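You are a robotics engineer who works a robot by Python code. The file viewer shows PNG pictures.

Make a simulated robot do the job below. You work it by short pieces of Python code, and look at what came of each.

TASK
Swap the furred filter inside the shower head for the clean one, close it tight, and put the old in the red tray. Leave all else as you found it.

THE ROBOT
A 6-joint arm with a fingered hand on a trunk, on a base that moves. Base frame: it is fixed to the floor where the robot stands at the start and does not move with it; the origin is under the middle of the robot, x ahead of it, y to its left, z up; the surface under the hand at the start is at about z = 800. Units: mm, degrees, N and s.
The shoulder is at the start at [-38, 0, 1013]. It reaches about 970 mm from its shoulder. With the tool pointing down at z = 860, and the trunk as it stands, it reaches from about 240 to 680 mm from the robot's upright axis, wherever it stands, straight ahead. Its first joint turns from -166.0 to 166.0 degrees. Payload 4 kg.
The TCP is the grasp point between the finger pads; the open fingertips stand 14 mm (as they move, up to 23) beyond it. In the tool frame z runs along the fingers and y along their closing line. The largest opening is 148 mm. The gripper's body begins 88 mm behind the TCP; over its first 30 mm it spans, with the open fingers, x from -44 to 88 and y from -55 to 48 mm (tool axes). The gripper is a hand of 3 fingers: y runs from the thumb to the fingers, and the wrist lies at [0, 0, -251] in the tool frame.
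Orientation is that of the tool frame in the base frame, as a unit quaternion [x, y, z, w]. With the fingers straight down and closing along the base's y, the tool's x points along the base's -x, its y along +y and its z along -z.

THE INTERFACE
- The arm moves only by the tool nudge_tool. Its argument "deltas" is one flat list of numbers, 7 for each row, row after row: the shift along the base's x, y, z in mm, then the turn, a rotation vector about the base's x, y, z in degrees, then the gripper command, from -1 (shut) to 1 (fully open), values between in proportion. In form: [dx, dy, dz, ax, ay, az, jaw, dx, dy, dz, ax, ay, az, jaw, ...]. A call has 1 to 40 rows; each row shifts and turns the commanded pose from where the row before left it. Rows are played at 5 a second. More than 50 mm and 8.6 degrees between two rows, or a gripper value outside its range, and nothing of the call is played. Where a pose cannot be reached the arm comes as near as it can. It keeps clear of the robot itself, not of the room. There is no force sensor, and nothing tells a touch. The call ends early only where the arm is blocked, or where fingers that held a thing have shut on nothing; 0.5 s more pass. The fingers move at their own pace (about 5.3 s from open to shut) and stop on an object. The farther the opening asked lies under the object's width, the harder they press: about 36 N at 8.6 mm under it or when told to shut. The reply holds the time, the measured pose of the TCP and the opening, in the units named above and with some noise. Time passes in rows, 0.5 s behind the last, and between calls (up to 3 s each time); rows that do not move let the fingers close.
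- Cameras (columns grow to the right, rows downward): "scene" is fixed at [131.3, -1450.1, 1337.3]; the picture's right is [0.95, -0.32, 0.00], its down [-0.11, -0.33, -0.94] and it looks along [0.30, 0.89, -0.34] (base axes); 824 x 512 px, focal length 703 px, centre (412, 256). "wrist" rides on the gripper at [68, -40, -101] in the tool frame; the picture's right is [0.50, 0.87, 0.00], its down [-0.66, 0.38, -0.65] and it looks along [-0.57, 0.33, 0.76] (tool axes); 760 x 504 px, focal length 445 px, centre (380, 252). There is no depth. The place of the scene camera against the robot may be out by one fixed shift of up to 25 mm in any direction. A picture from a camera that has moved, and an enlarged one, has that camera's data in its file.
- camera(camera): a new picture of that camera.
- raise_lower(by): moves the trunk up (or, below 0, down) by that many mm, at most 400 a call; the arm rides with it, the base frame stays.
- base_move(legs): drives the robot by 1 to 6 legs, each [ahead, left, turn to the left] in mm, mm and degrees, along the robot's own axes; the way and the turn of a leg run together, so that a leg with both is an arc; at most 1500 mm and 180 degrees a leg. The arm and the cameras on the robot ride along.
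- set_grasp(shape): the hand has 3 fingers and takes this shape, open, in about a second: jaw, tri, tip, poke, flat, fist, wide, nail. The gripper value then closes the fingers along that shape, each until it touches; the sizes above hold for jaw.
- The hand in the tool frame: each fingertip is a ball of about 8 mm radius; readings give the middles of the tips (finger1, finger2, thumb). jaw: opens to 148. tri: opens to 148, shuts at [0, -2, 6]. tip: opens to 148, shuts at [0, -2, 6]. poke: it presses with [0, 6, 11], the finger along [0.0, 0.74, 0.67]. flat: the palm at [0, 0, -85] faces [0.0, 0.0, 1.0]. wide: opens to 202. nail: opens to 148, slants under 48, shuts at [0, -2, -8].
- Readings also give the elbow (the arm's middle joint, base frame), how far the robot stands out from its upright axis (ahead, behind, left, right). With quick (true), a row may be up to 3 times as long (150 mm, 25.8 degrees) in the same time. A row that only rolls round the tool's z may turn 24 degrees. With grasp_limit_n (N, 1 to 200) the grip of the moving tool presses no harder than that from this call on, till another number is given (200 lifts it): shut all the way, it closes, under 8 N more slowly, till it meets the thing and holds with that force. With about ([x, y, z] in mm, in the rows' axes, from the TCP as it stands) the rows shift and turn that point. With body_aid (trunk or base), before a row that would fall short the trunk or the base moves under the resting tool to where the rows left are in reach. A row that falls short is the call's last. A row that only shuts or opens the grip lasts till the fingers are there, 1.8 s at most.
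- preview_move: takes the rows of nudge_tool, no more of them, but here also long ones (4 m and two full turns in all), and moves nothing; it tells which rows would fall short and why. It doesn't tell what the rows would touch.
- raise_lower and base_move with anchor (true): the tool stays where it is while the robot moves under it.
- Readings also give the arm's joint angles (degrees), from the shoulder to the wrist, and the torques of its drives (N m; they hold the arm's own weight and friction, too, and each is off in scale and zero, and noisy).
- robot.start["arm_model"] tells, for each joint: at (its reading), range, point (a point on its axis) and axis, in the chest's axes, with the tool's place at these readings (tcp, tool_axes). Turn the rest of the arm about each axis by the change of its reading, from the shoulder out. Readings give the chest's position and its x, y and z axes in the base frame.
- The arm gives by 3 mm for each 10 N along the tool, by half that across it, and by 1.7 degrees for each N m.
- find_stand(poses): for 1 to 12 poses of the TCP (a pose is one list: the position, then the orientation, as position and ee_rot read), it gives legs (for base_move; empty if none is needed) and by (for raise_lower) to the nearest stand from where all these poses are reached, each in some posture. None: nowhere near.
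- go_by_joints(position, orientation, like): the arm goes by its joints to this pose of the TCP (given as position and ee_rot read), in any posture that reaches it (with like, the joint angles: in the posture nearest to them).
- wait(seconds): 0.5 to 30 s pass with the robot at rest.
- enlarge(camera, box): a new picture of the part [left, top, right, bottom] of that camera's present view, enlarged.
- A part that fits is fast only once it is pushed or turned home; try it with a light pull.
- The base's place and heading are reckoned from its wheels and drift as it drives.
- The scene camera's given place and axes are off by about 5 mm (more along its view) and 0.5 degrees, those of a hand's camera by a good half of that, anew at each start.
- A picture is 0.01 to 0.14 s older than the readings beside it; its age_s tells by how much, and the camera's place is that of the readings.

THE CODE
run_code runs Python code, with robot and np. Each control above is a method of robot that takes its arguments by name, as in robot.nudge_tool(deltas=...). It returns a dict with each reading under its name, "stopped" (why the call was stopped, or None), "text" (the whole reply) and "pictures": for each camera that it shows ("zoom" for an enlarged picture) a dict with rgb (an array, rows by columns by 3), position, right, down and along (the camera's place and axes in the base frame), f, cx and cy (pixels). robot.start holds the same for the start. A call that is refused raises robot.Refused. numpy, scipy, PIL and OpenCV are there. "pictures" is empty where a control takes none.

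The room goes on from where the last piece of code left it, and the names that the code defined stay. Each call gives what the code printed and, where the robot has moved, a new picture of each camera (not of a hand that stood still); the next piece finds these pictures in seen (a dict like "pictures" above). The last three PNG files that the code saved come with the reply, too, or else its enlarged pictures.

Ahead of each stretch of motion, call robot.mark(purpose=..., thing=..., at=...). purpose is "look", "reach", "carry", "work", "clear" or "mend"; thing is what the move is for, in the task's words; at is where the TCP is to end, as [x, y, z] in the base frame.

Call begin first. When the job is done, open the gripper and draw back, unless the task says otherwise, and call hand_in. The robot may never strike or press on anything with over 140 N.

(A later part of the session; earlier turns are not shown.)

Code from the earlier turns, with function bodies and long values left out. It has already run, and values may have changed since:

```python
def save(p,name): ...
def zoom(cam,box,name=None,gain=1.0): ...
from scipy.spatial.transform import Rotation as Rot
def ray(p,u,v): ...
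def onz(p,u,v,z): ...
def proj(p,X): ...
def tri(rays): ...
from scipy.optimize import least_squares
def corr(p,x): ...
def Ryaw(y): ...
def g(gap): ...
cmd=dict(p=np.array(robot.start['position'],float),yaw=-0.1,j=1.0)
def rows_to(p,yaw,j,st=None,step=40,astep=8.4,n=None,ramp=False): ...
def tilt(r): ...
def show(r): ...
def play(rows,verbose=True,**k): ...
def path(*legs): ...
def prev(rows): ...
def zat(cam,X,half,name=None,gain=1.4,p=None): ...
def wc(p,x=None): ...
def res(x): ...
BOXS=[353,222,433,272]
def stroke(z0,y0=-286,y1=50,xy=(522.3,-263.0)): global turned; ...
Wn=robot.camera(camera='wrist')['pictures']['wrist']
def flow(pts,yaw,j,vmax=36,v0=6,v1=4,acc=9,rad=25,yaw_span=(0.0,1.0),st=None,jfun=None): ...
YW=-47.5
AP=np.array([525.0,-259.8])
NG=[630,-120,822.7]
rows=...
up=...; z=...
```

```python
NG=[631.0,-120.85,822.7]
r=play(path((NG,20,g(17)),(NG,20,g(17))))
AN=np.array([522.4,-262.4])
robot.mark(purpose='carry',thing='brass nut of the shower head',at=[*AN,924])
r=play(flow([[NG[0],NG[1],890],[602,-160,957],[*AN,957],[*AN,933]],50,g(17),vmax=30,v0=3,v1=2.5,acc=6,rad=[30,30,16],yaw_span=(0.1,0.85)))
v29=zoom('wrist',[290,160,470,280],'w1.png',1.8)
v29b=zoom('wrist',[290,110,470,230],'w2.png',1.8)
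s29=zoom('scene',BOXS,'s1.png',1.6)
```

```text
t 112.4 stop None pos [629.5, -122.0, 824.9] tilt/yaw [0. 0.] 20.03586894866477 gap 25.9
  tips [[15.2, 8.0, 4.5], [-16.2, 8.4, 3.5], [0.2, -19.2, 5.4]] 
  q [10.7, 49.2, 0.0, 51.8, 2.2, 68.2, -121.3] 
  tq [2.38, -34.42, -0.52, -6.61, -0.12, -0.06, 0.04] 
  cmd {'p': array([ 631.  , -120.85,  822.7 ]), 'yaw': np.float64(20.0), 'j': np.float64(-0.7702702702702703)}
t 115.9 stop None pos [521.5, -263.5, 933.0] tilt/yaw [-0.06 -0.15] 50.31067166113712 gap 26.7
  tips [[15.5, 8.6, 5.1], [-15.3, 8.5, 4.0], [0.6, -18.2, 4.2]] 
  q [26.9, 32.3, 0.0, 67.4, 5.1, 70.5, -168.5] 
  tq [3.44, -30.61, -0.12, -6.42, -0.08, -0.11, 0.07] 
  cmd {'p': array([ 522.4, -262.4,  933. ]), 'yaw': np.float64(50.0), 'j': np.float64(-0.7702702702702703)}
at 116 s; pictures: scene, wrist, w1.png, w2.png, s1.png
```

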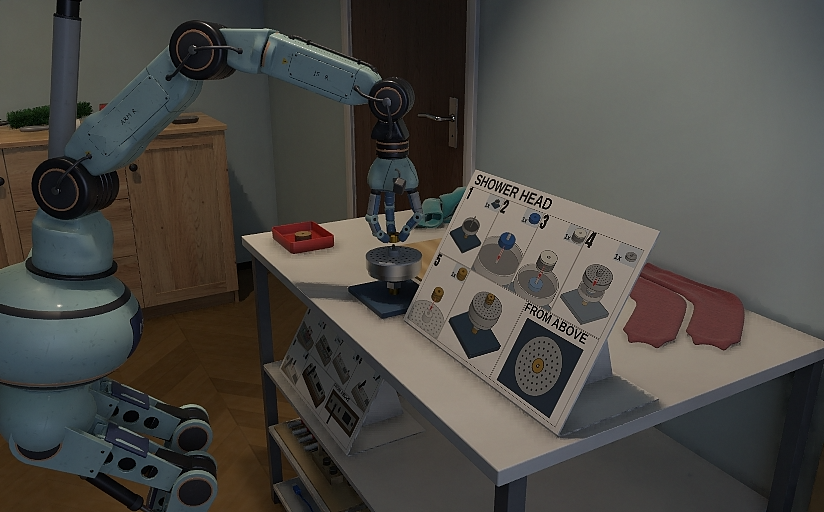

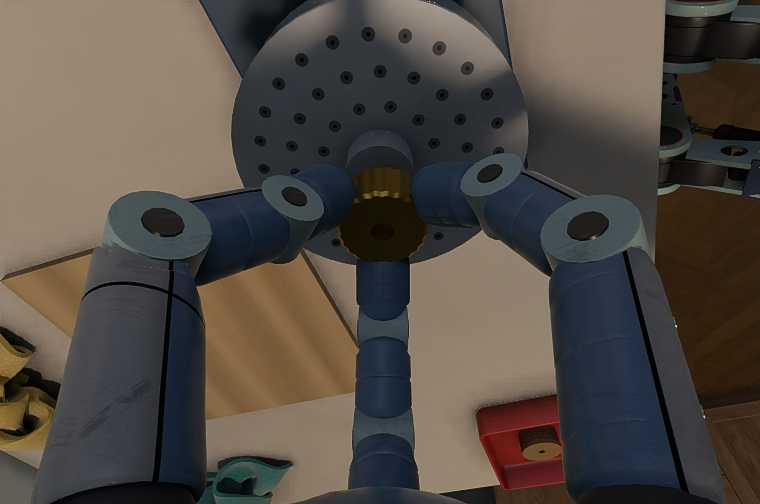

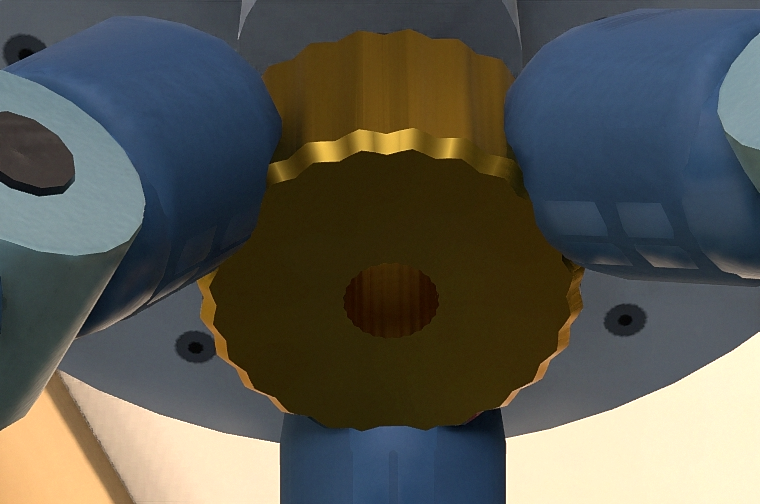

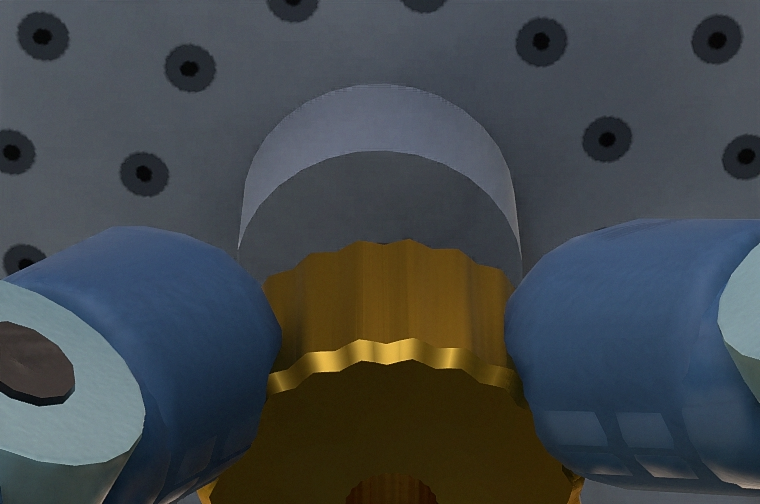

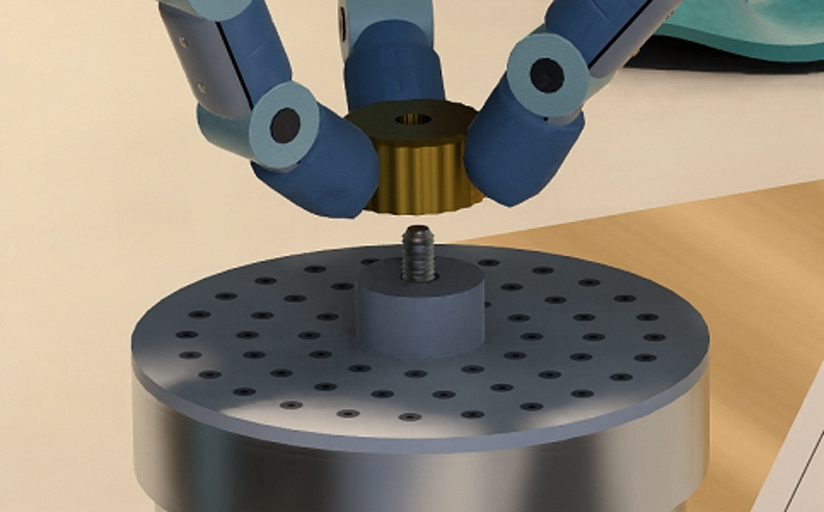

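```python
import cv2
from scipy import ndimage as ndi
W29=seen['wrist']
def refine(p,uv,rad=6):
    G=np.asarray(p['rgb']).astype(float).mean(2); L=np.log(G+5)
    D=ndi.gaussian_filter(L,6)-ndi.gaussian_filter(L,2)
    u,v=int(round(uv[0])),int(round(uv[1])); sub=D[v-rad:v+rad+1,u-rad:u+rad+1]; j,i=np.unravel_index(sub.argmax(),sub.shape); u+=i-rad; v+=j-rad
    du=(D[v,u-1]-D[v,u+1])/(2*(D[v,u-1]-2*D[v,u]+D[v,u+1])); dv=(D[v-1,u]-D[v+1,u])/(2*(D[v-1,u]-2*D[v,u]+D[v+1,u]))
    return np.array([u+du,v+dv])
A_out=[(264,130),(277,101),(300,76),(333,58),(368,48),(406,49),(443,61),(472,81),(493,106),(504,135)]
A_mid=[(299,136),(318,111),(347,93),(382,86),(417,92),(446,108),(465,132)]
B_out=[(266,112),(279,84),(301,60),(333,42),(368,34),(404,36),(439,48),(467,68),(486,94),(497,122)]
B_mid=[(300,118),(318,94),(346,77),(380,71),(413,77),(442,94),(460,119)]
A=[refine(Wn,x) for x in A_out+A_mid]; B=[refine(W29,x) for x in B_out+B_mid]
def model(r1,r2,ph):
    a=np.radians(-90+15*(np.arange(10)-4.33)); b=np.radians(-90+ph+20*(np.arange(7)-3))
    return np.r_[np.c_[r1*np.cos(a),r1*np.sin(a),0*a],np.c_[r2*np.cos(b),r2*np.sin(b),0*b]]
def cam(x):
    t=np.radians(40.8); Bm=np.array([[-1,0,0],[0,np.cos(t),np.sin(t)],[0,np.sin(t),-np.cos(t)]]).T
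    Bm=Rot.from_rotvec(np.radians(x[3:6])).as_matrix()@Bm
    return dict(position=np.array(x[:3]),right=Bm[:,0],down=Bm[:,1],along=Bm[:,2],f=445.2,cx=379.5,cy=251.5)
def res(x):
    M=model(43.2,x[12],x[13])*[-1,1,1]
    return np.r_[np.ravel([proj(cam(x[:6]),m)-a for m,a in zip(M,A)]),np.ravel([proj(cam(x[6:12]),m)-b for m,b in zip(M,B)])]
s=least_squares(res,[0,-84,139,0,0,0,0,-84,147,0,0,0,32,0]); print(s.x,np.abs(s.fun).max())
for x,uv in ((s.x[:6],(390.5,297)),(s.x[6:12],(391,300))):
    c=cam(x); o,d=ray(c,379.5+(uv[0]-380)/4.2,219.5+(uv[1]-252)/4.2); print('nut top in plate frame',o+d*135.7)
s29b=zoom('scene',BOXS,'s1.png',1.6)
```

```text
[  0.18 -83.5  137.     0.24   0.17  -0.93   0.34 -80.97 145.84  -0.15
  -0.     0.31  31.88   0.06] 0.24549605296715526
nut top in plate frame [ 0.47  0.6  30.51]
nut top in plate frame [-0.91  2.58 38.91]
at 116 s; pictures: s1.png
```

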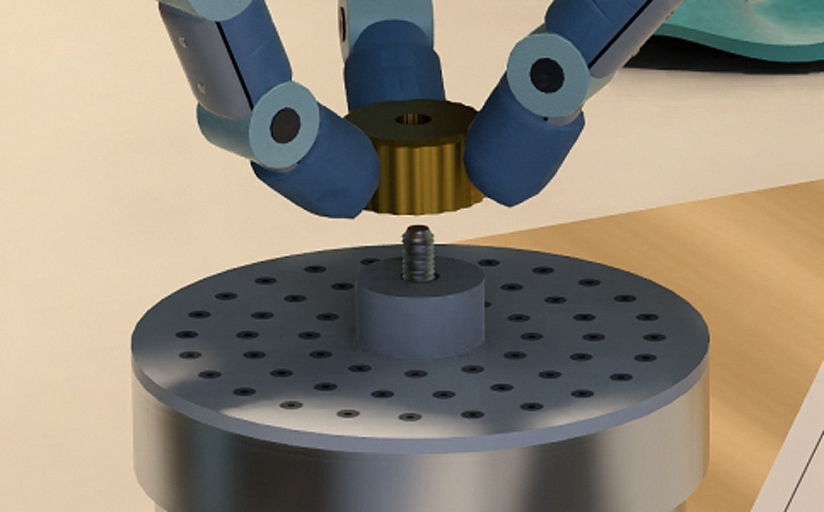

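```python
AN=np.array([523.0,-262.8])
r=play(path(([*AN,930],50,g(17)),([*AN,920.0],50,g(17),dict(step=2))))
v30=zoom('wrist',[290,160,470,280],'w1.png',1.8)
s30=zoom('scene',BOXS,'s1.png',1.6)
```

```text
t 117.3 stop None pos [522.0, -262.9, 921.9] tilt/yaw [-0.01 -0.26] 50.31046613749809 gap 26.8
  tips [[15.4, 7.7, 4.1], [-16.4, 8.5, 3.6], [0.6, -18.2, 4.2]] 
  q [26.8, 32.9, 0.0, 68.3, 5.1, 68.9, -168.6] 
  tq [6.14, -27.43, -0.41, -5.59, -0.58, -0.04, -0.01] 
  cmd {'p': array([ 523. , -262.8,  920. ]), 'yaw': np.float64(50.0), 'j': np.float64(-0.7702702702702703)}
at 117 s; pictures: scene, wrist, w1.png, s1.png
```

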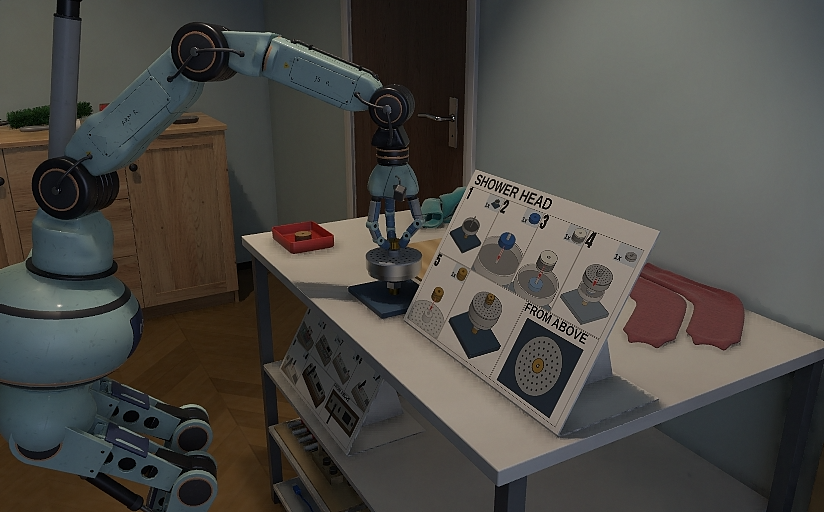

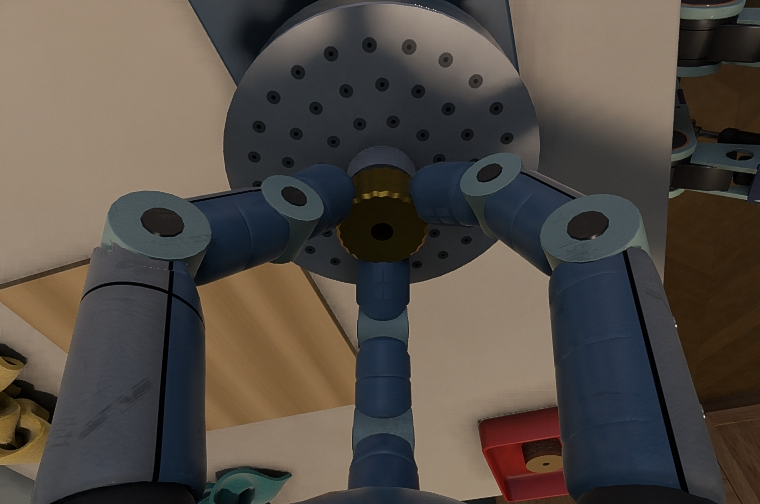

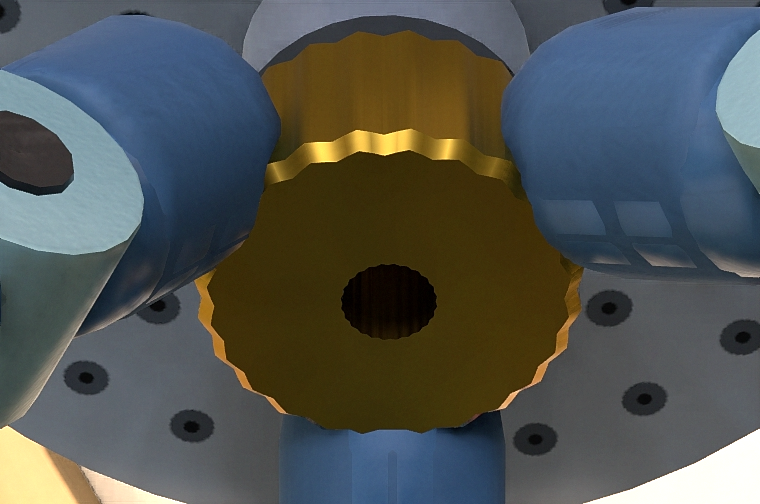

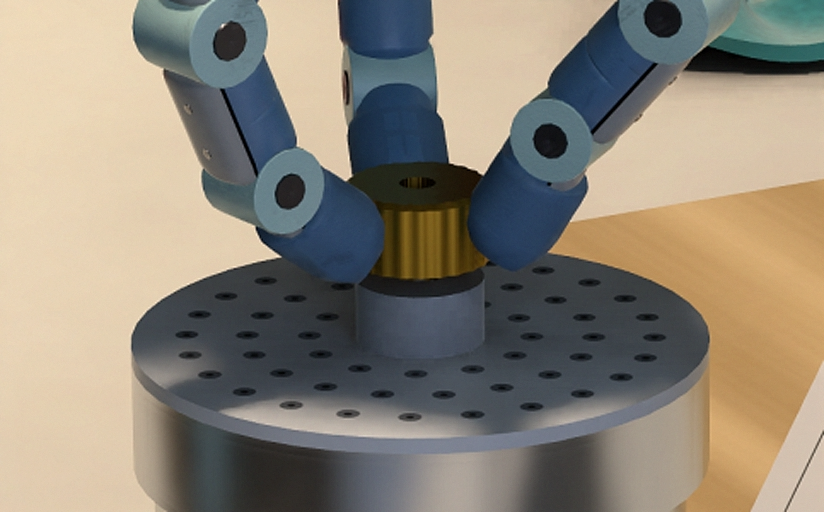

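```python
robot.mark(purpose='work',thing='brass nut of the shower head (screw tight)',at=[523,-262.4,919])
AN=np.array([522.9,-262.3])
r=play(path(([*AN,918.8],-286,g(17),dict(astep=20))))
v31=zoom('wrist',[290,160,470,280],'w1.png',1.8)
s31=zoom('scene',BOXS,'s1.png',1.6)
```

```text
t 121.2 stop None pos [522.0, -263.9, 921.1] tilt/yaw [0.25 0.05] 74.06100760813212 gap 27.3
  tips [[15.4, 7.7, 4.1], [-15.5, 8.5, 4.3], [0.6, -18.2, 4.2]] 
  q [27.0, 33.1, 0.0, 68.3, 5.6, 68.7, 167.3] 
  tq [5.16, -25.85, -0.37, -6.5, -0.47, -0.91, 0.11] 
  cmd {'p': array([ 522.9, -262.3,  918.8]), 'yaw': np.float64(-286.0), 'j': np.float64(-0.7702702702702703)}
at 121 s; pictures: scene, wrist, w1.png, s1.png
```

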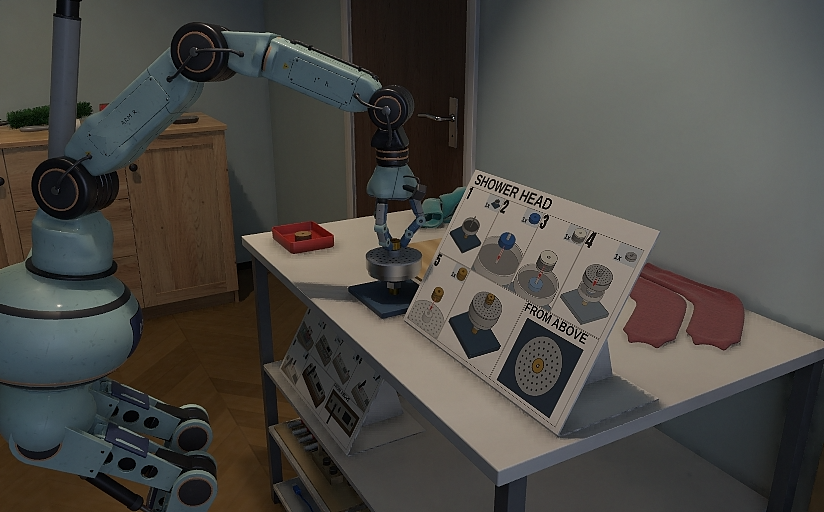

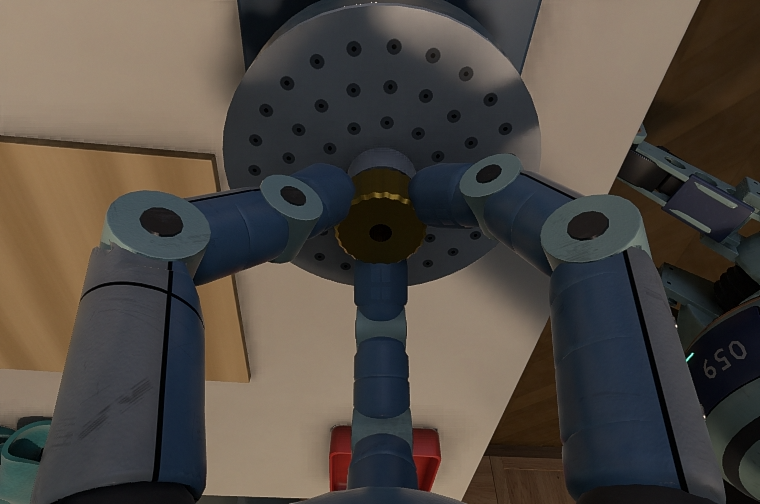

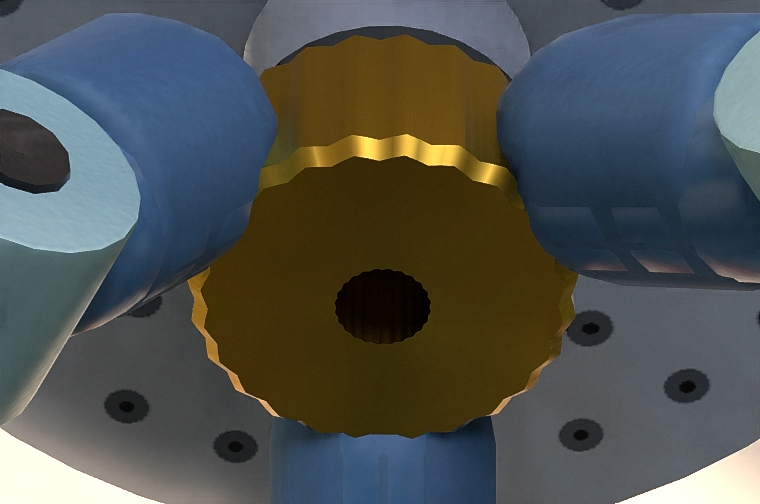

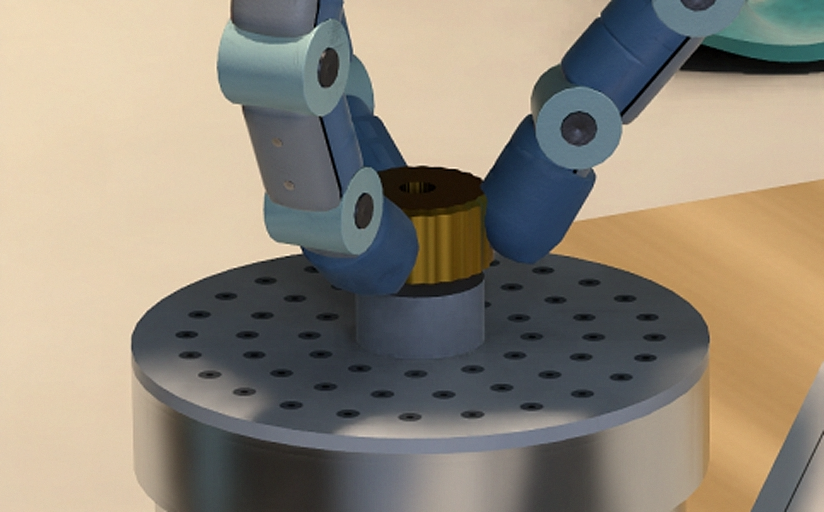

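```python
def screw(h,y0=50,y1=-286,gap=17,astep=23):
    p0=[*AN,919.3+h]; p1=[*AN,919.3+h+(y1-y0)/360-0.5]
    ra=play(path((cmd['p'],cmd['yaw'],g(37)),(p0,y0,g(37),dict(astep=23))),verbose=False)
    print('open',ra['position'],ra['joint torques'],ra['joint angles'][-1],ra['stopped'])
    if ra['stopped']: return ra
    return play(path((p0,y0,g(gap)),(p1,y1,g(gap),dict(astep=astep))))
AN=np.array([522.6,-262.2])
r=screw(3.1)
s32=zoom('scene',BOXS,'s2.png',1.6)
if not r['stopped'] and abs(r['joint torques'][-1])<0.3:
    r=screw(2.17)
v33=zoom('wrist',[290,160,470,280],'w1.png',1.8)
s33=zoom('scene',BOXS,'s1.png',1.6)
```

```text
open [523.7, -264.2, 921.8] [3.2, -29.66, -0.36, -6.73, -0.12, 0.02, 0.05] -169.0 None
t 130.3 stop None pos [521.7, -263.6, 919.4] tilt/yaw [ 0.16 -0.02] 74.31277929538876 gap 25.0
  tips [[15.1, 8.7, 4.7], [-16.2, 9.2, 5.3], [0.0, -17.8, 5.5]] 
  q [27.0, 33.0, 0.0, 68.5, 5.5, 68.7, 167.2] 
  tq [4.76, -33.79, -0.13, -7.49, -0.03, 0.32, 0.02] 
  cmd {'p': array([ 522.6 , -262.2 ,  920.97]), 'yaw': np.float64(-286.0), 'j': np.float64(-0.7702702702702703)}
open [521.7, -263.6, 921.5] [3.66, -28.7, -0.26, -6.24, -0.09, -0.02, 0.09] -169.0 None
t 138.9 stop None pos [522.5, -264.0, 919.2] tilt/yaw [0.25 0.05] 74.06100760813212 gap 21.8
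  tips [[14.3, 8.4, 5.9], [-17.5, 9.8, 5.0], [-0.6, -18.0, 5.2]] 
  q [26.9, 33.0, 0.0, 68.6, 5.4, 68.4, 167.5] 
  tq [3.26, -28.9, -0.02, -5.67, -0.11, 0.5, 0.02] 
  cmd {'p': array([ 522.6 , -262.2 ,  920.04]), 'yaw': np.float64(-286.0), 'j': np.float64(-0.7702702702702703)}
at 139 s; pictures: scene, wrist, s2.png, w1.png, s1.png
```

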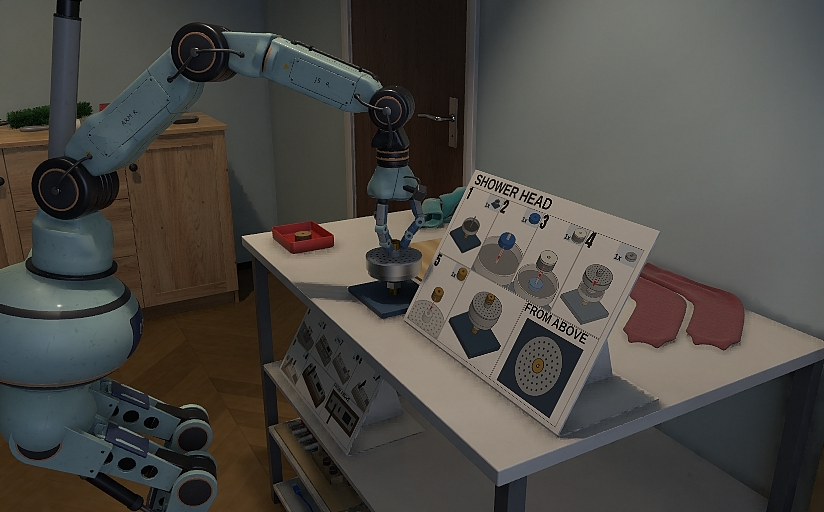

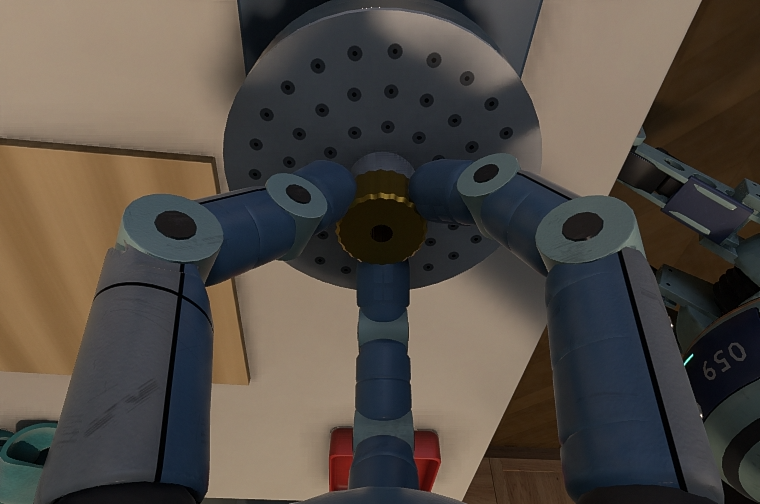

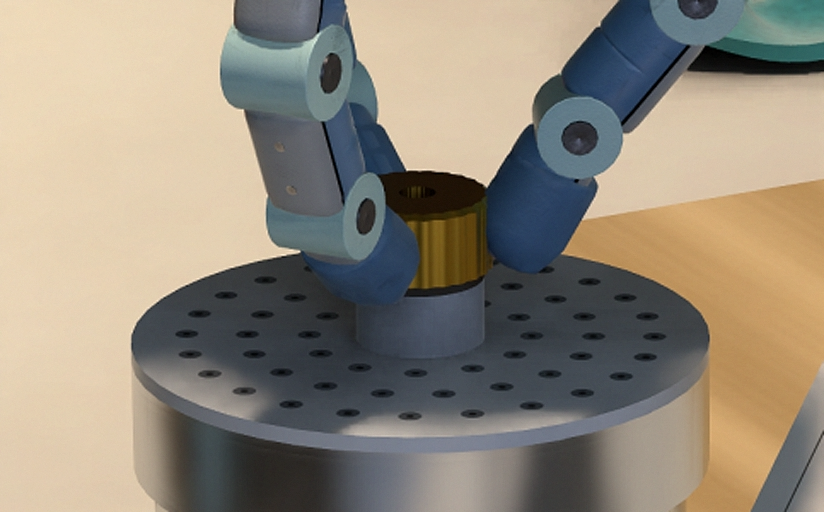

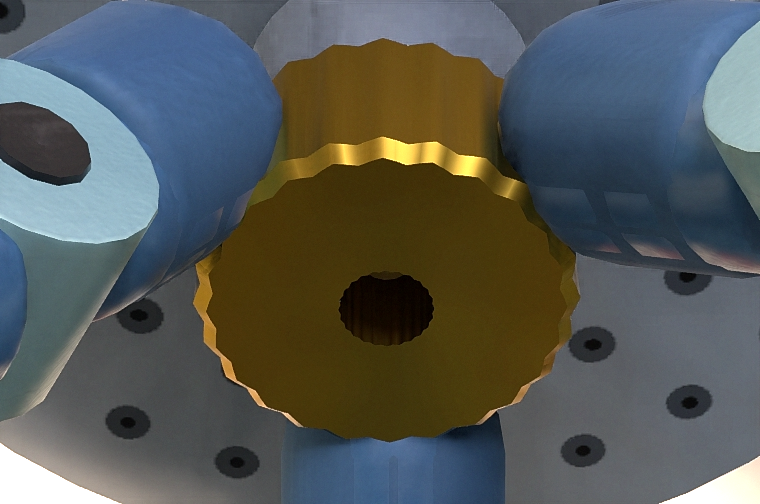

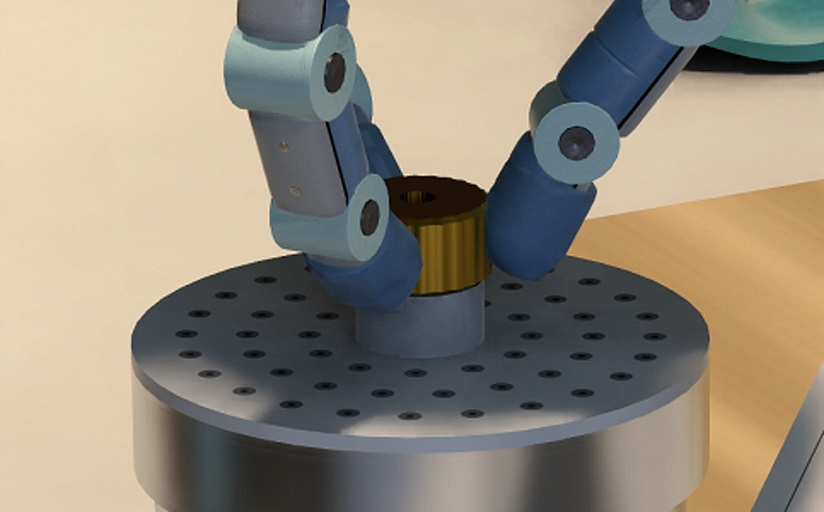

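```python
r=screw(1.25+1.0,gap=16)
v34=zoom('wrist',[290,160,470,280],'w1.png',1.8)
s34=zoom('scene',BOXS,'s1.png',1.6)
```

```text
open [522.9, -262.8, 921.3] [3.76, -29.65, -0.18, -6.39, -0.11, 0.0, 0.12] -168.9 None
t 147.5 stop None pos [522.4, -264.3, 920.0] tilt/yaw [0.09 0.07] 74.31280347250048 gap 26.5
  tips [[15.3, 8.6, 3.8], [-18.9, 8.3, 5.2], [-0.1, -16.9, 4.2]] 
  q [27.0, 33.2, 0.0, 68.3, 5.5, 68.5, 167.1] 
  tq [2.9, -30.75, -0.06, -5.7, 0.1, 0.55, 0.07] 
  cmd {'p': array([ 522.6 , -262.2 ,  920.12]), 'yaw': np.float64(-286.0), 'j': np.float64(-0.7837837837837838)}
at 147 s; pictures: scene, wrist, w1.png, s1.png
```

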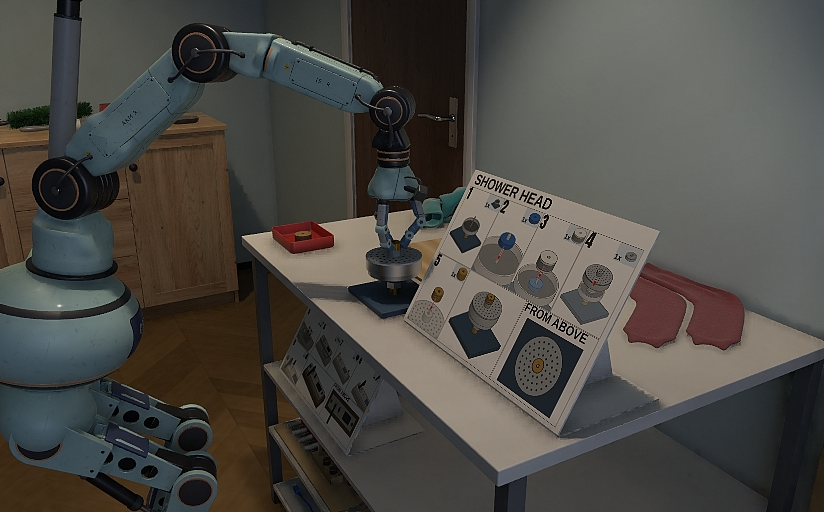

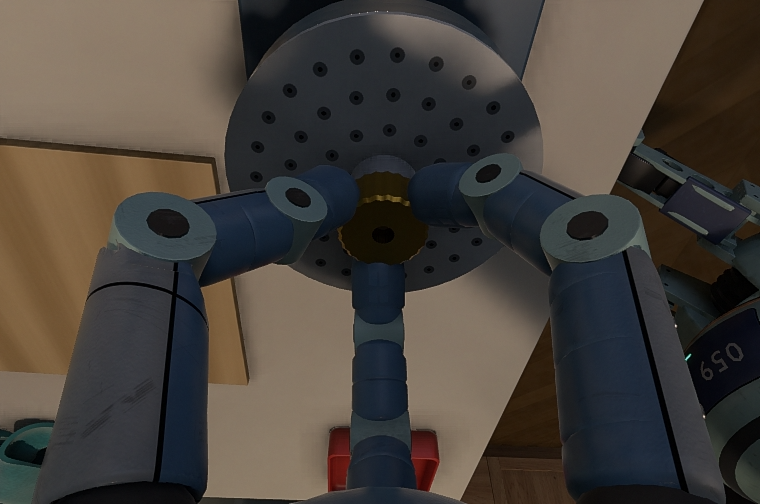

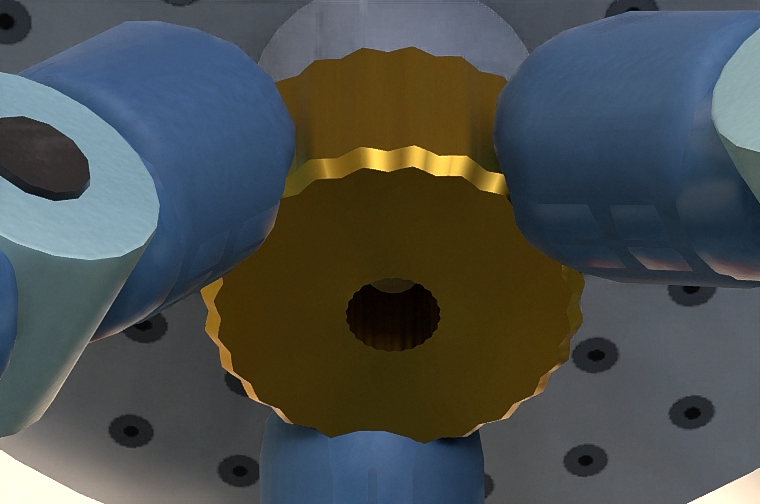

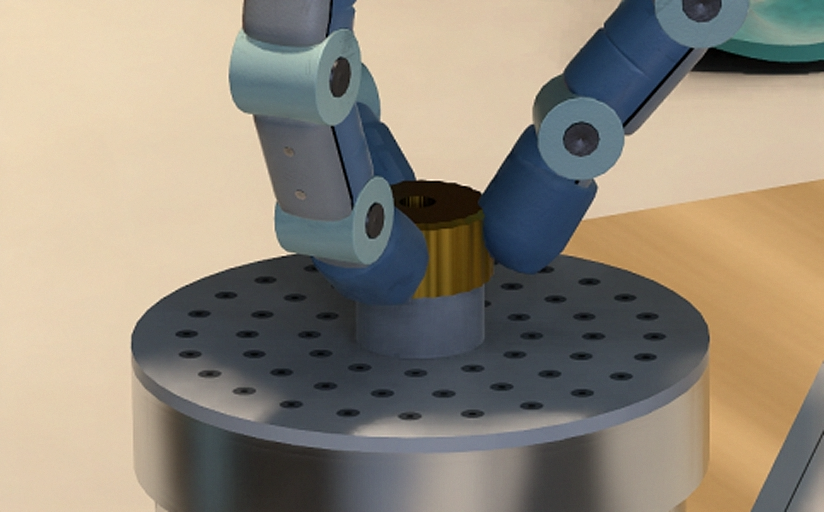

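```python
p0=[*AN,920.8]
ra=play(path((cmd['p'],cmd['yaw'],g(37)),(p0,-60,g(37),dict(astep=23))))
r=play(path((p0,-60,g(12))))
v35=zoom('wrist',[290,160,470,280],'w2.png',1.8)
p1=[*AN,919.8]
r=play(path((p1,-170,g(12),dict(astep=16))))
v36=zoom('wrist',[290,160,470,280],'w1.png',1.8)
s36=zoom('scene',BOXS,'s1.png',1.6)
```

```text
t 151.4 stop None pos [521.9, -263.3, 919.6] tilt/yaw [0.27 0.24] -59.58901321989552 gap 37.4
  tips [[22.1, 12.2, 5.9], [-22.8, 12.9, 6.3], [-0.3, -25.9, 5.7]] 
  q [27.0, 33.0, 0.0, 68.6, 5.6, 68.5, -59.0] 
  tq [3.35, -29.27, -0.16, -6.15, -0.05, -0.08, 0.03] 
  cmd {'p': array([ 522.6, -262.2,  920.8]), 'yaw': np.float64(-60.0), 'j': np.float64(-0.5)}
t 153.0 stop None pos [522.1, -262.4, 918.3] tilt/yaw [0.33 0.34] -59.58872546498602 gap 24.1
  tips [[16.3, 8.6, 5.4], [-15.1, 9.1, 5.0], [0.7, -17.1, 5.0]] 
  q [27.0, 33.0, 0.0, 68.8, 5.7, 68.3, -59.0] 
  tq [4.16, -36.29, 0.08, -9.35, 0.04, -0.13, 0.0] 
  cmd {'p': array([ 522.6, -262.2,  920.8]), 'yaw': np.float64(-60.0), 'j': np.float64(-0.8378378378378378)}
t 154.9 stop None pos [523.0, -263.9, 918.1] tilt/yaw [-0.25  0.21] -169.67293548263825 gap 24.4
  tips [[17.0, 8.1, 5.0], [-15.1, 9.1, 5.0], [-0.1, -18.0, 5.5]] 
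  q [26.9, 33.3, 0.0, 68.3, 5.4, 68.9, 51.3] 
  tq [5.64, -35.0, -0.17, -10.77, -0.35, -1.11, 0.08] 
  cmd {'p': array([ 522.6, -262.2,  919.8]), 'yaw': np.float64(-170.0), 'j': np.float64(-0.8378378378378378)}
at 155 s; pictures: scene, wrist, w2.png, w1.png, s1.png
```

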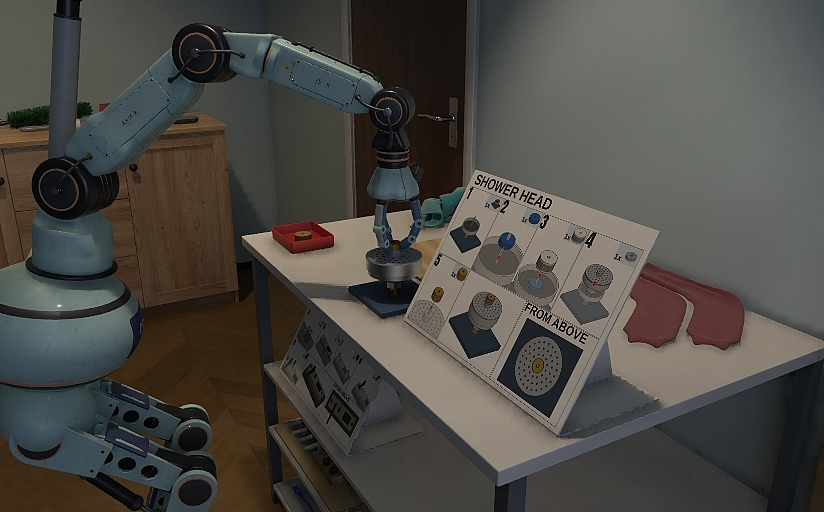

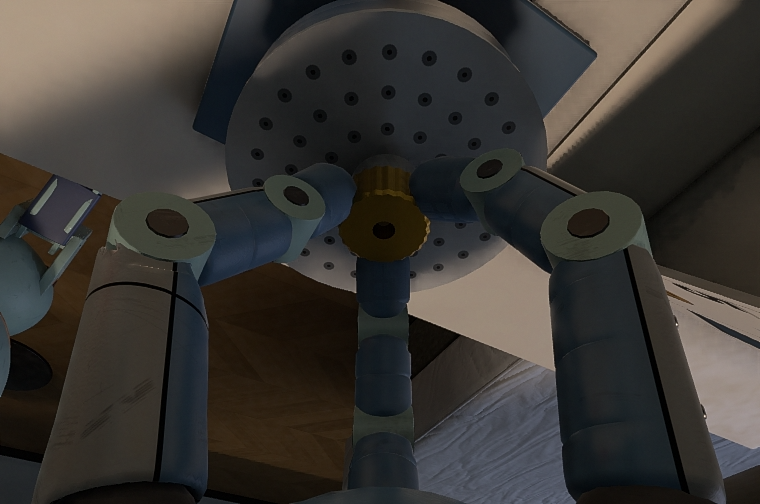

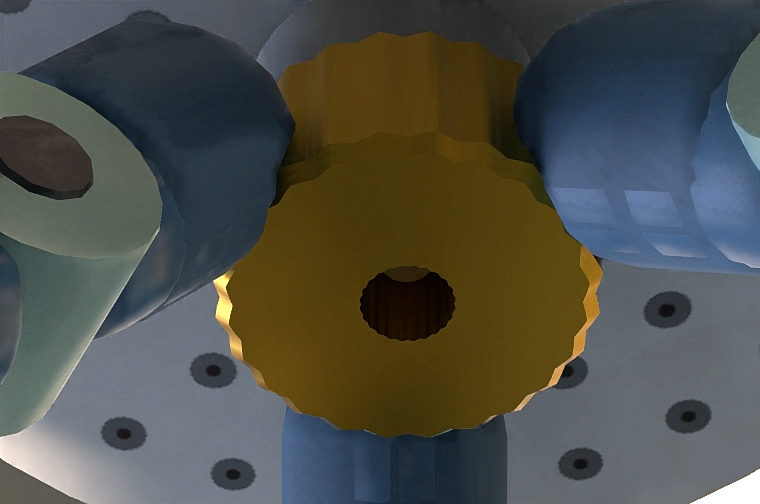

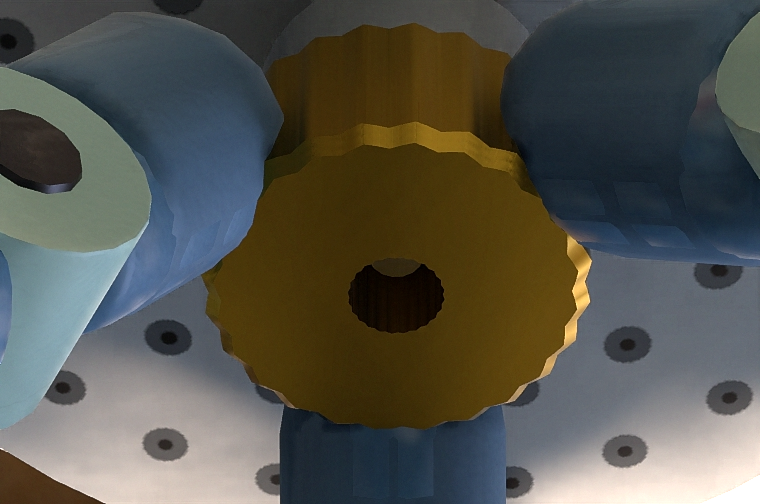

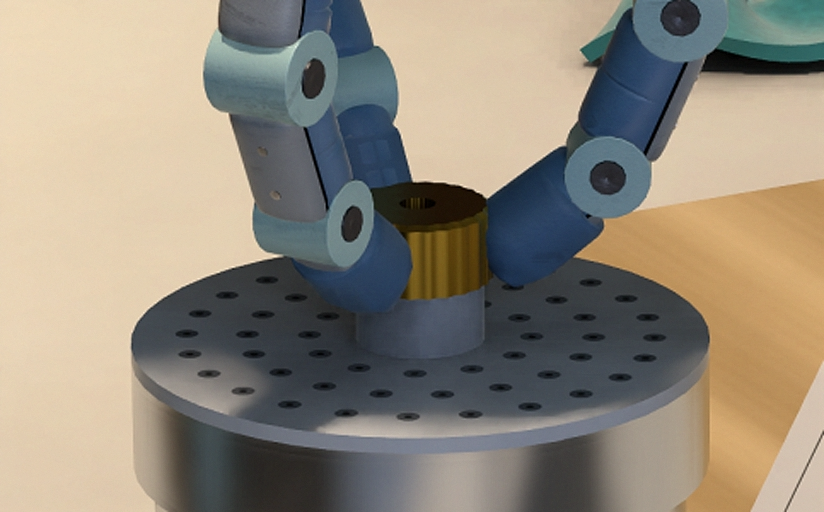

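```python
ims=[]
p1=[522.5,-261.9,919.0]
for k in range(3):
    r=play(path((p1,cmd['yaw']-8,g(12))),verbose=False)
    print(cmd['yaw'],tilt(r)[1],r['stopped'],r['joint torques'],r['finger_gap'],r['fingertips'])
    ims.append(zoom('wrist',[290,160,470,280],f'k{k}.png',1.8))
    if r['stopped'] or abs(r['joint torques'][-1])>0.45: break
```

```text
-178.0 -177.93757672153416 None [5.65, -35.29, 0.1, -9.46, -0.37, -0.52, 0.07] 24.4 [[15.7, 9.2, 5.2], [-15.1, 9.1, 5.0], [0.6, -17.5, 3.6]]
-186.0 174.1549407367452 None [5.89, -34.69, -0.01, -9.78, -0.37, -0.61, 0.1] 24.4 [[15.7, 9.2, 5.2], [-15.1, 9.1, 5.0], [0.6, -17.5, 3.6]]
-194.0 166.44644776715657 None [5.83, -35.02, 0.14, -9.78, -0.39, -0.58, 0.16] 24.4 [[15.7, 9.2, 5.2], [-15.1, 9.1, 5.0], [0.6, -17.5, 3.6]]
at 157 s; pictures: scene, wrist, k0.png, k1.png, k2.png
```

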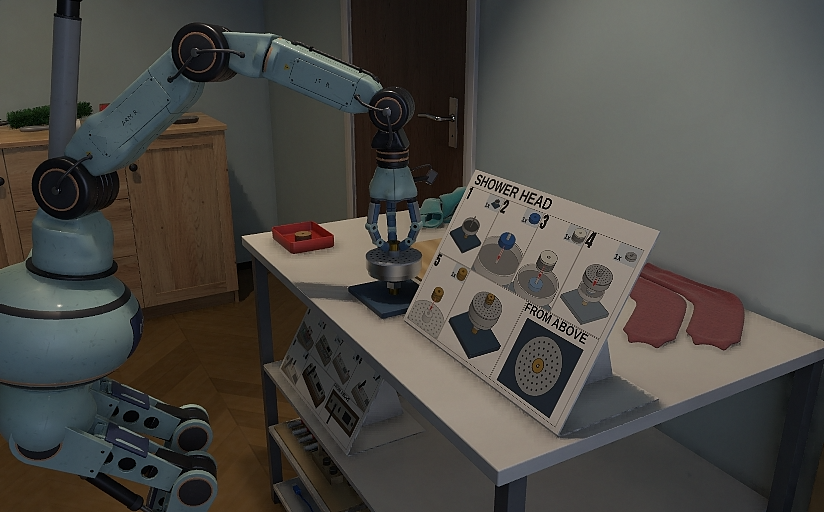

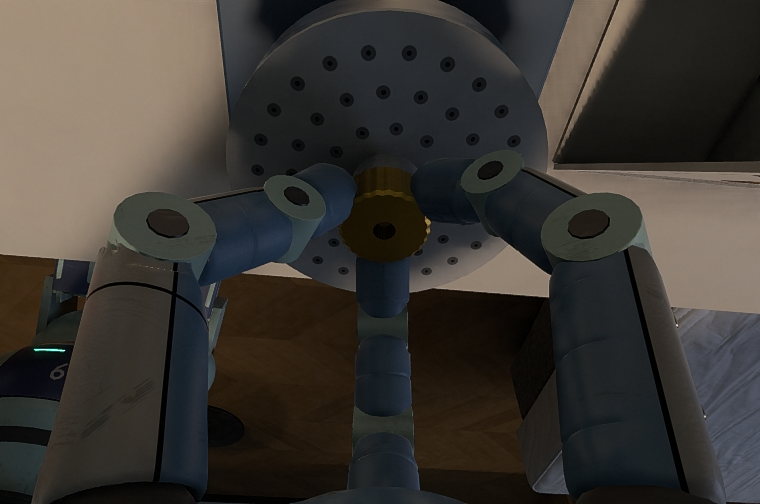

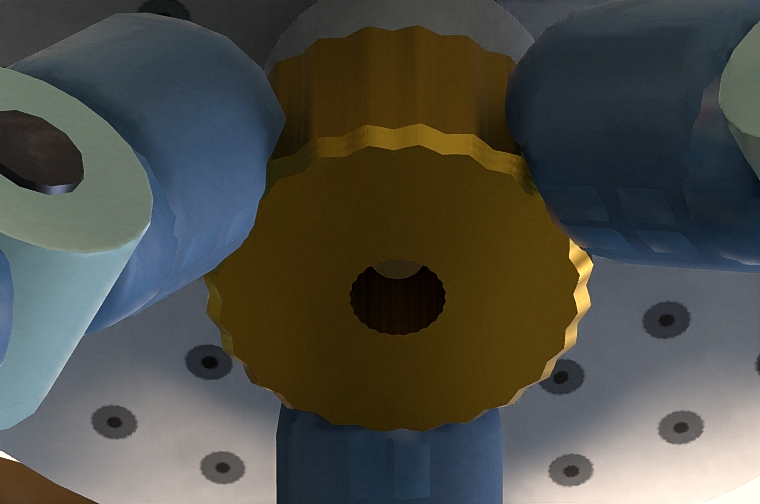

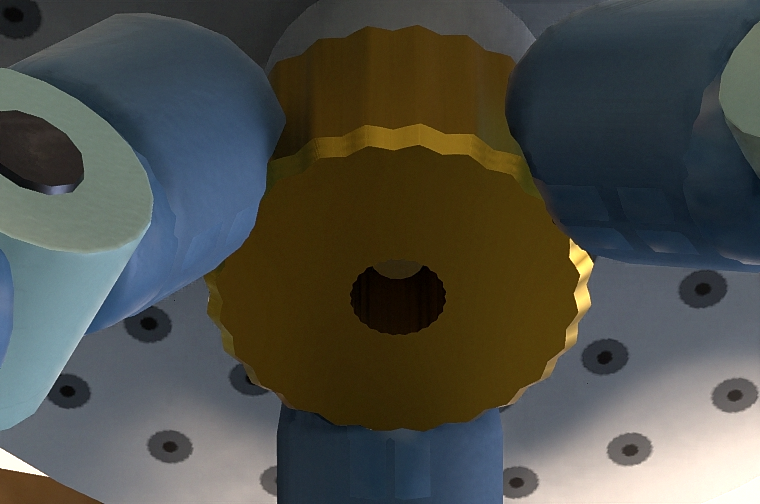

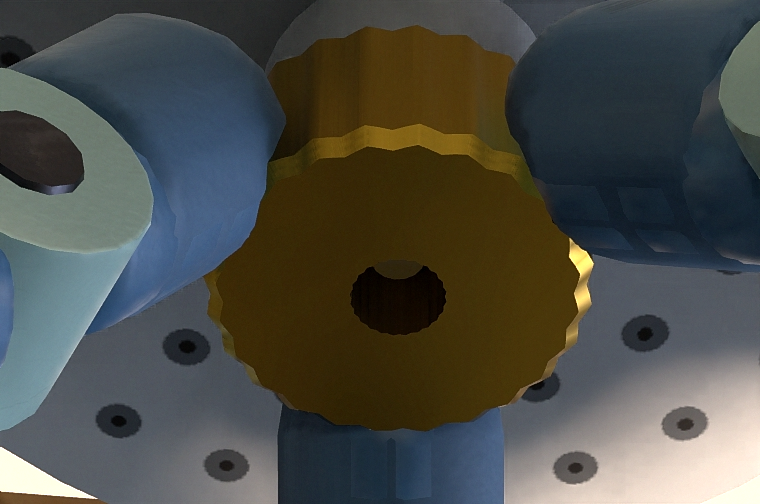

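```python
def knurl_shift(a,b):
    def E(p):
        G=np.log(np.asarray(p['rgb']).astype(np.float32)[:,:,:2].mean(2)+4); G=cv2.GaussianBlur(G,(0,0),1.5)
        return np.abs(cv2.Sobel(G,cv2.CV_32F,0,1))
    Ea,Eb=E(a),E(b); T=Ea[115:165,335:465]; m=cv2.matchTemplate(Eb[105:175,310:490],T,cv2.TM_CCOEFF_NORMED)
    j,i=np.unravel_index(m.argmax(),m.shape); return i-25,j-10,float(m.max())
print(knurl_shift(ims[0],ims[2]))
for k in range(5):
    r=play(path((p1,cmd['yaw']-8,g(12))),verbose=False)
    ims.append(zoom('wrist',[290,160,470,280],f'k{k}.png',1.8)); ks=knurl_shift(ims[-2],ims[-1])
    print(cmd['yaw'],tilt(r)[1],r['stopped'],r['joint torques'],r['finger_gap'],ks)
    if r['stopped'] or abs(r['joint torques'][-1])>0.45 or abs(ks[0])>4 or ks[2]<0.75: break
s37=zoom('scene',BOXS,'s1.png',1.6)
```

```text
(np.int64(-1), np.int64(0), 0.9560258388519287)
-202.0 158.0992377536844 None [5.89, -35.32, -0.14, -9.99, -0.43, -0.61, 0.14] 24.4 (np.int64(-1), np.int64(0), 0.9797669053077698)
-210.0 150.34406698535065 None [5.93, -34.76, -0.12, -9.74, -0.4, -0.59, 0.18] 24.4 (np.int64(-2), np.int64(0), 0.9552044868469238)
-218.0 142.18795369487862 None [6.06, -35.87, -0.04, -10.28, -0.34, -1.05, 0.23] 24.4 (np.int64(-2), np.int64(1), 0.9421200156211853)
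-226.0 134.46058763105697 None [5.36, -35.34, -0.08, -10.01, -0.36, -0.74, 0.25] 24.4 (np.int64(1), np.int64(1), 0.9774482250213623)
-234.0 126.51099571124023 None [6.01, -34.69, 0.02, -10.0, -0.33, -0.48, 0.22] 24.4 (np.int64(-3), np.int64(-2), 0.9603355526924133)
at 160 s; pictures: scene, wrist, k3.png, k4.png, s1.png
```

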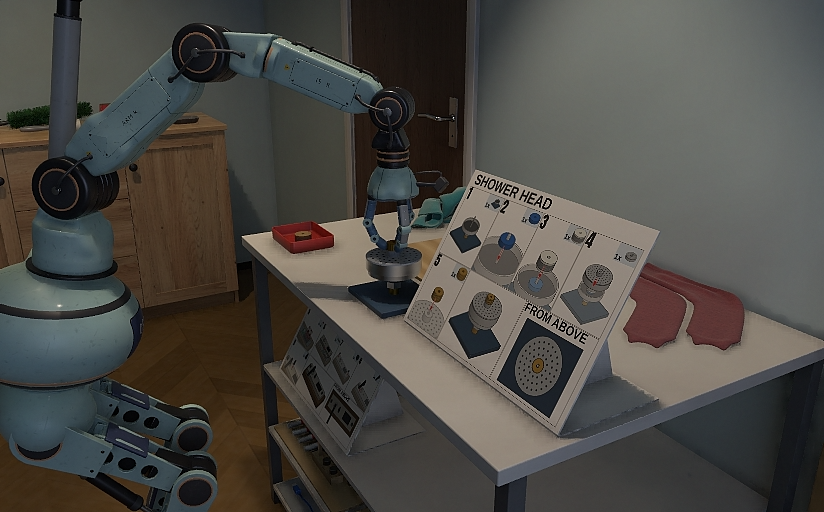

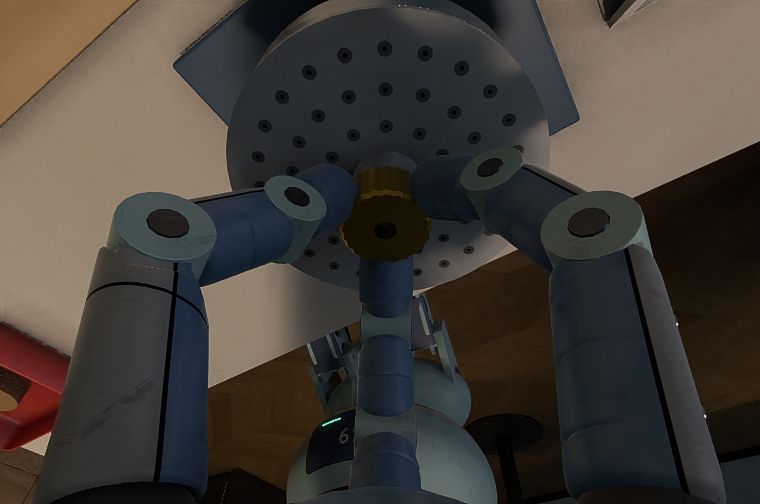

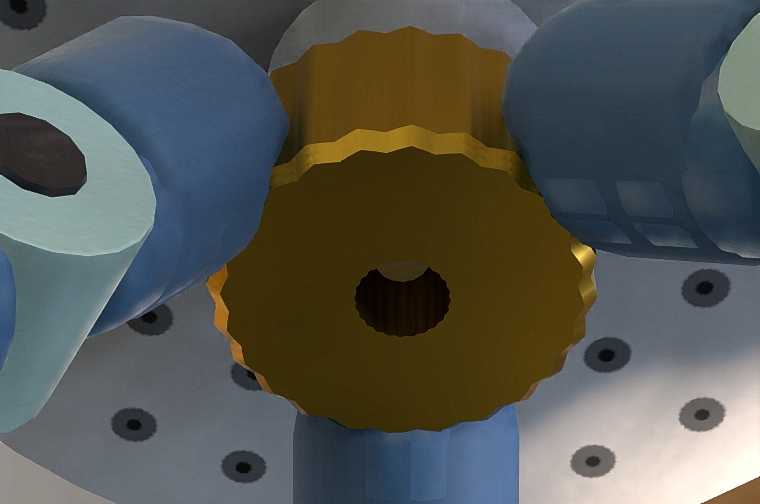

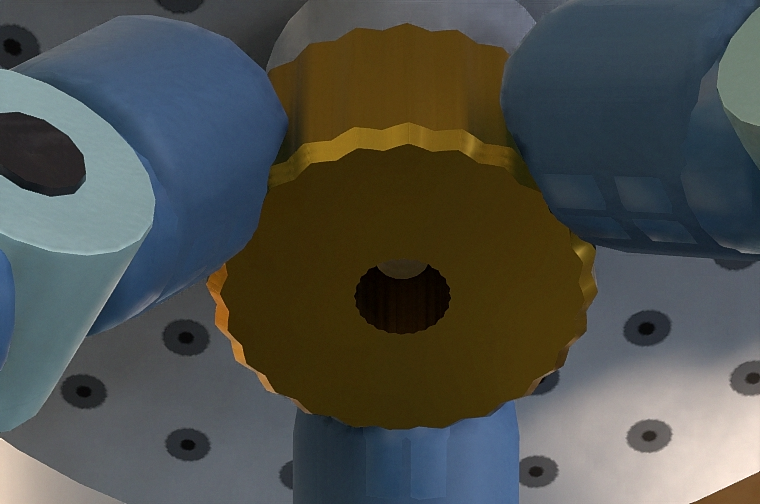

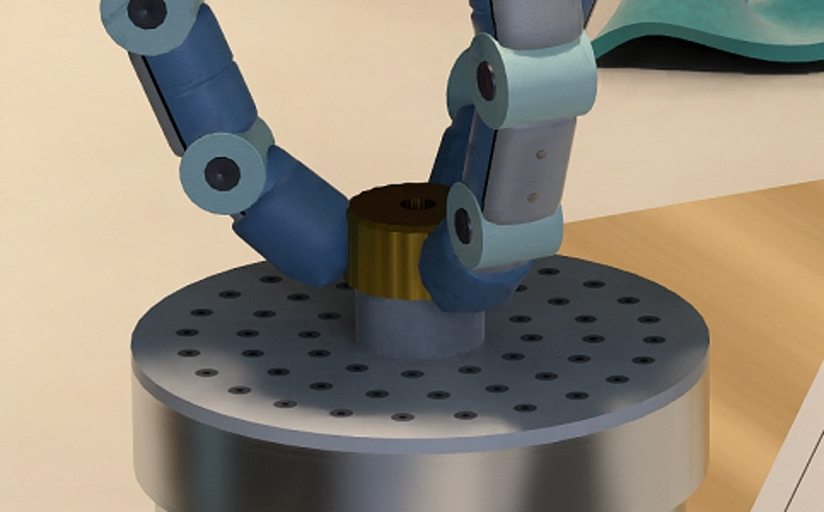

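```python
for k in range(4):
    r=play(path((p1,cmd['yaw']-12,g(12),dict(astep=6))),verbose=False)
    ims.append(zoom('wrist',[290,160,470,280],f'k{k}.png',1.8)); ks=knurl_shift(ims[-2],ims[-1])
    print(cmd['yaw'],tilt(r)[1],r['stopped'],r['joint torques'],r['finger_gap'],ks)
    if r['stopped'] or abs(r['joint torques'][-1])>0.45 or abs(ks[0])>7 or ks[2]<0.7: break
s38=zoom('scene',BOXS,'s1.png',1.6)
```

```text
-246.0 114.65338446999806 None [5.77, -34.9, -0.26, -9.55, -0.36, -0.64, 0.4] 24.3 (np.int64(-2), np.int64(0), 0.9431106448173523)
-258.0 102.50131533985433 None [7.64, -34.56, 0.05, -9.04, -0.63, -0.54, 0.48] 24.3 (np.int64(-4), np.int64(1), 0.8750000596046448)
at 161 s; pictures: scene, wrist, k0.png, k1.png, s1.png
```

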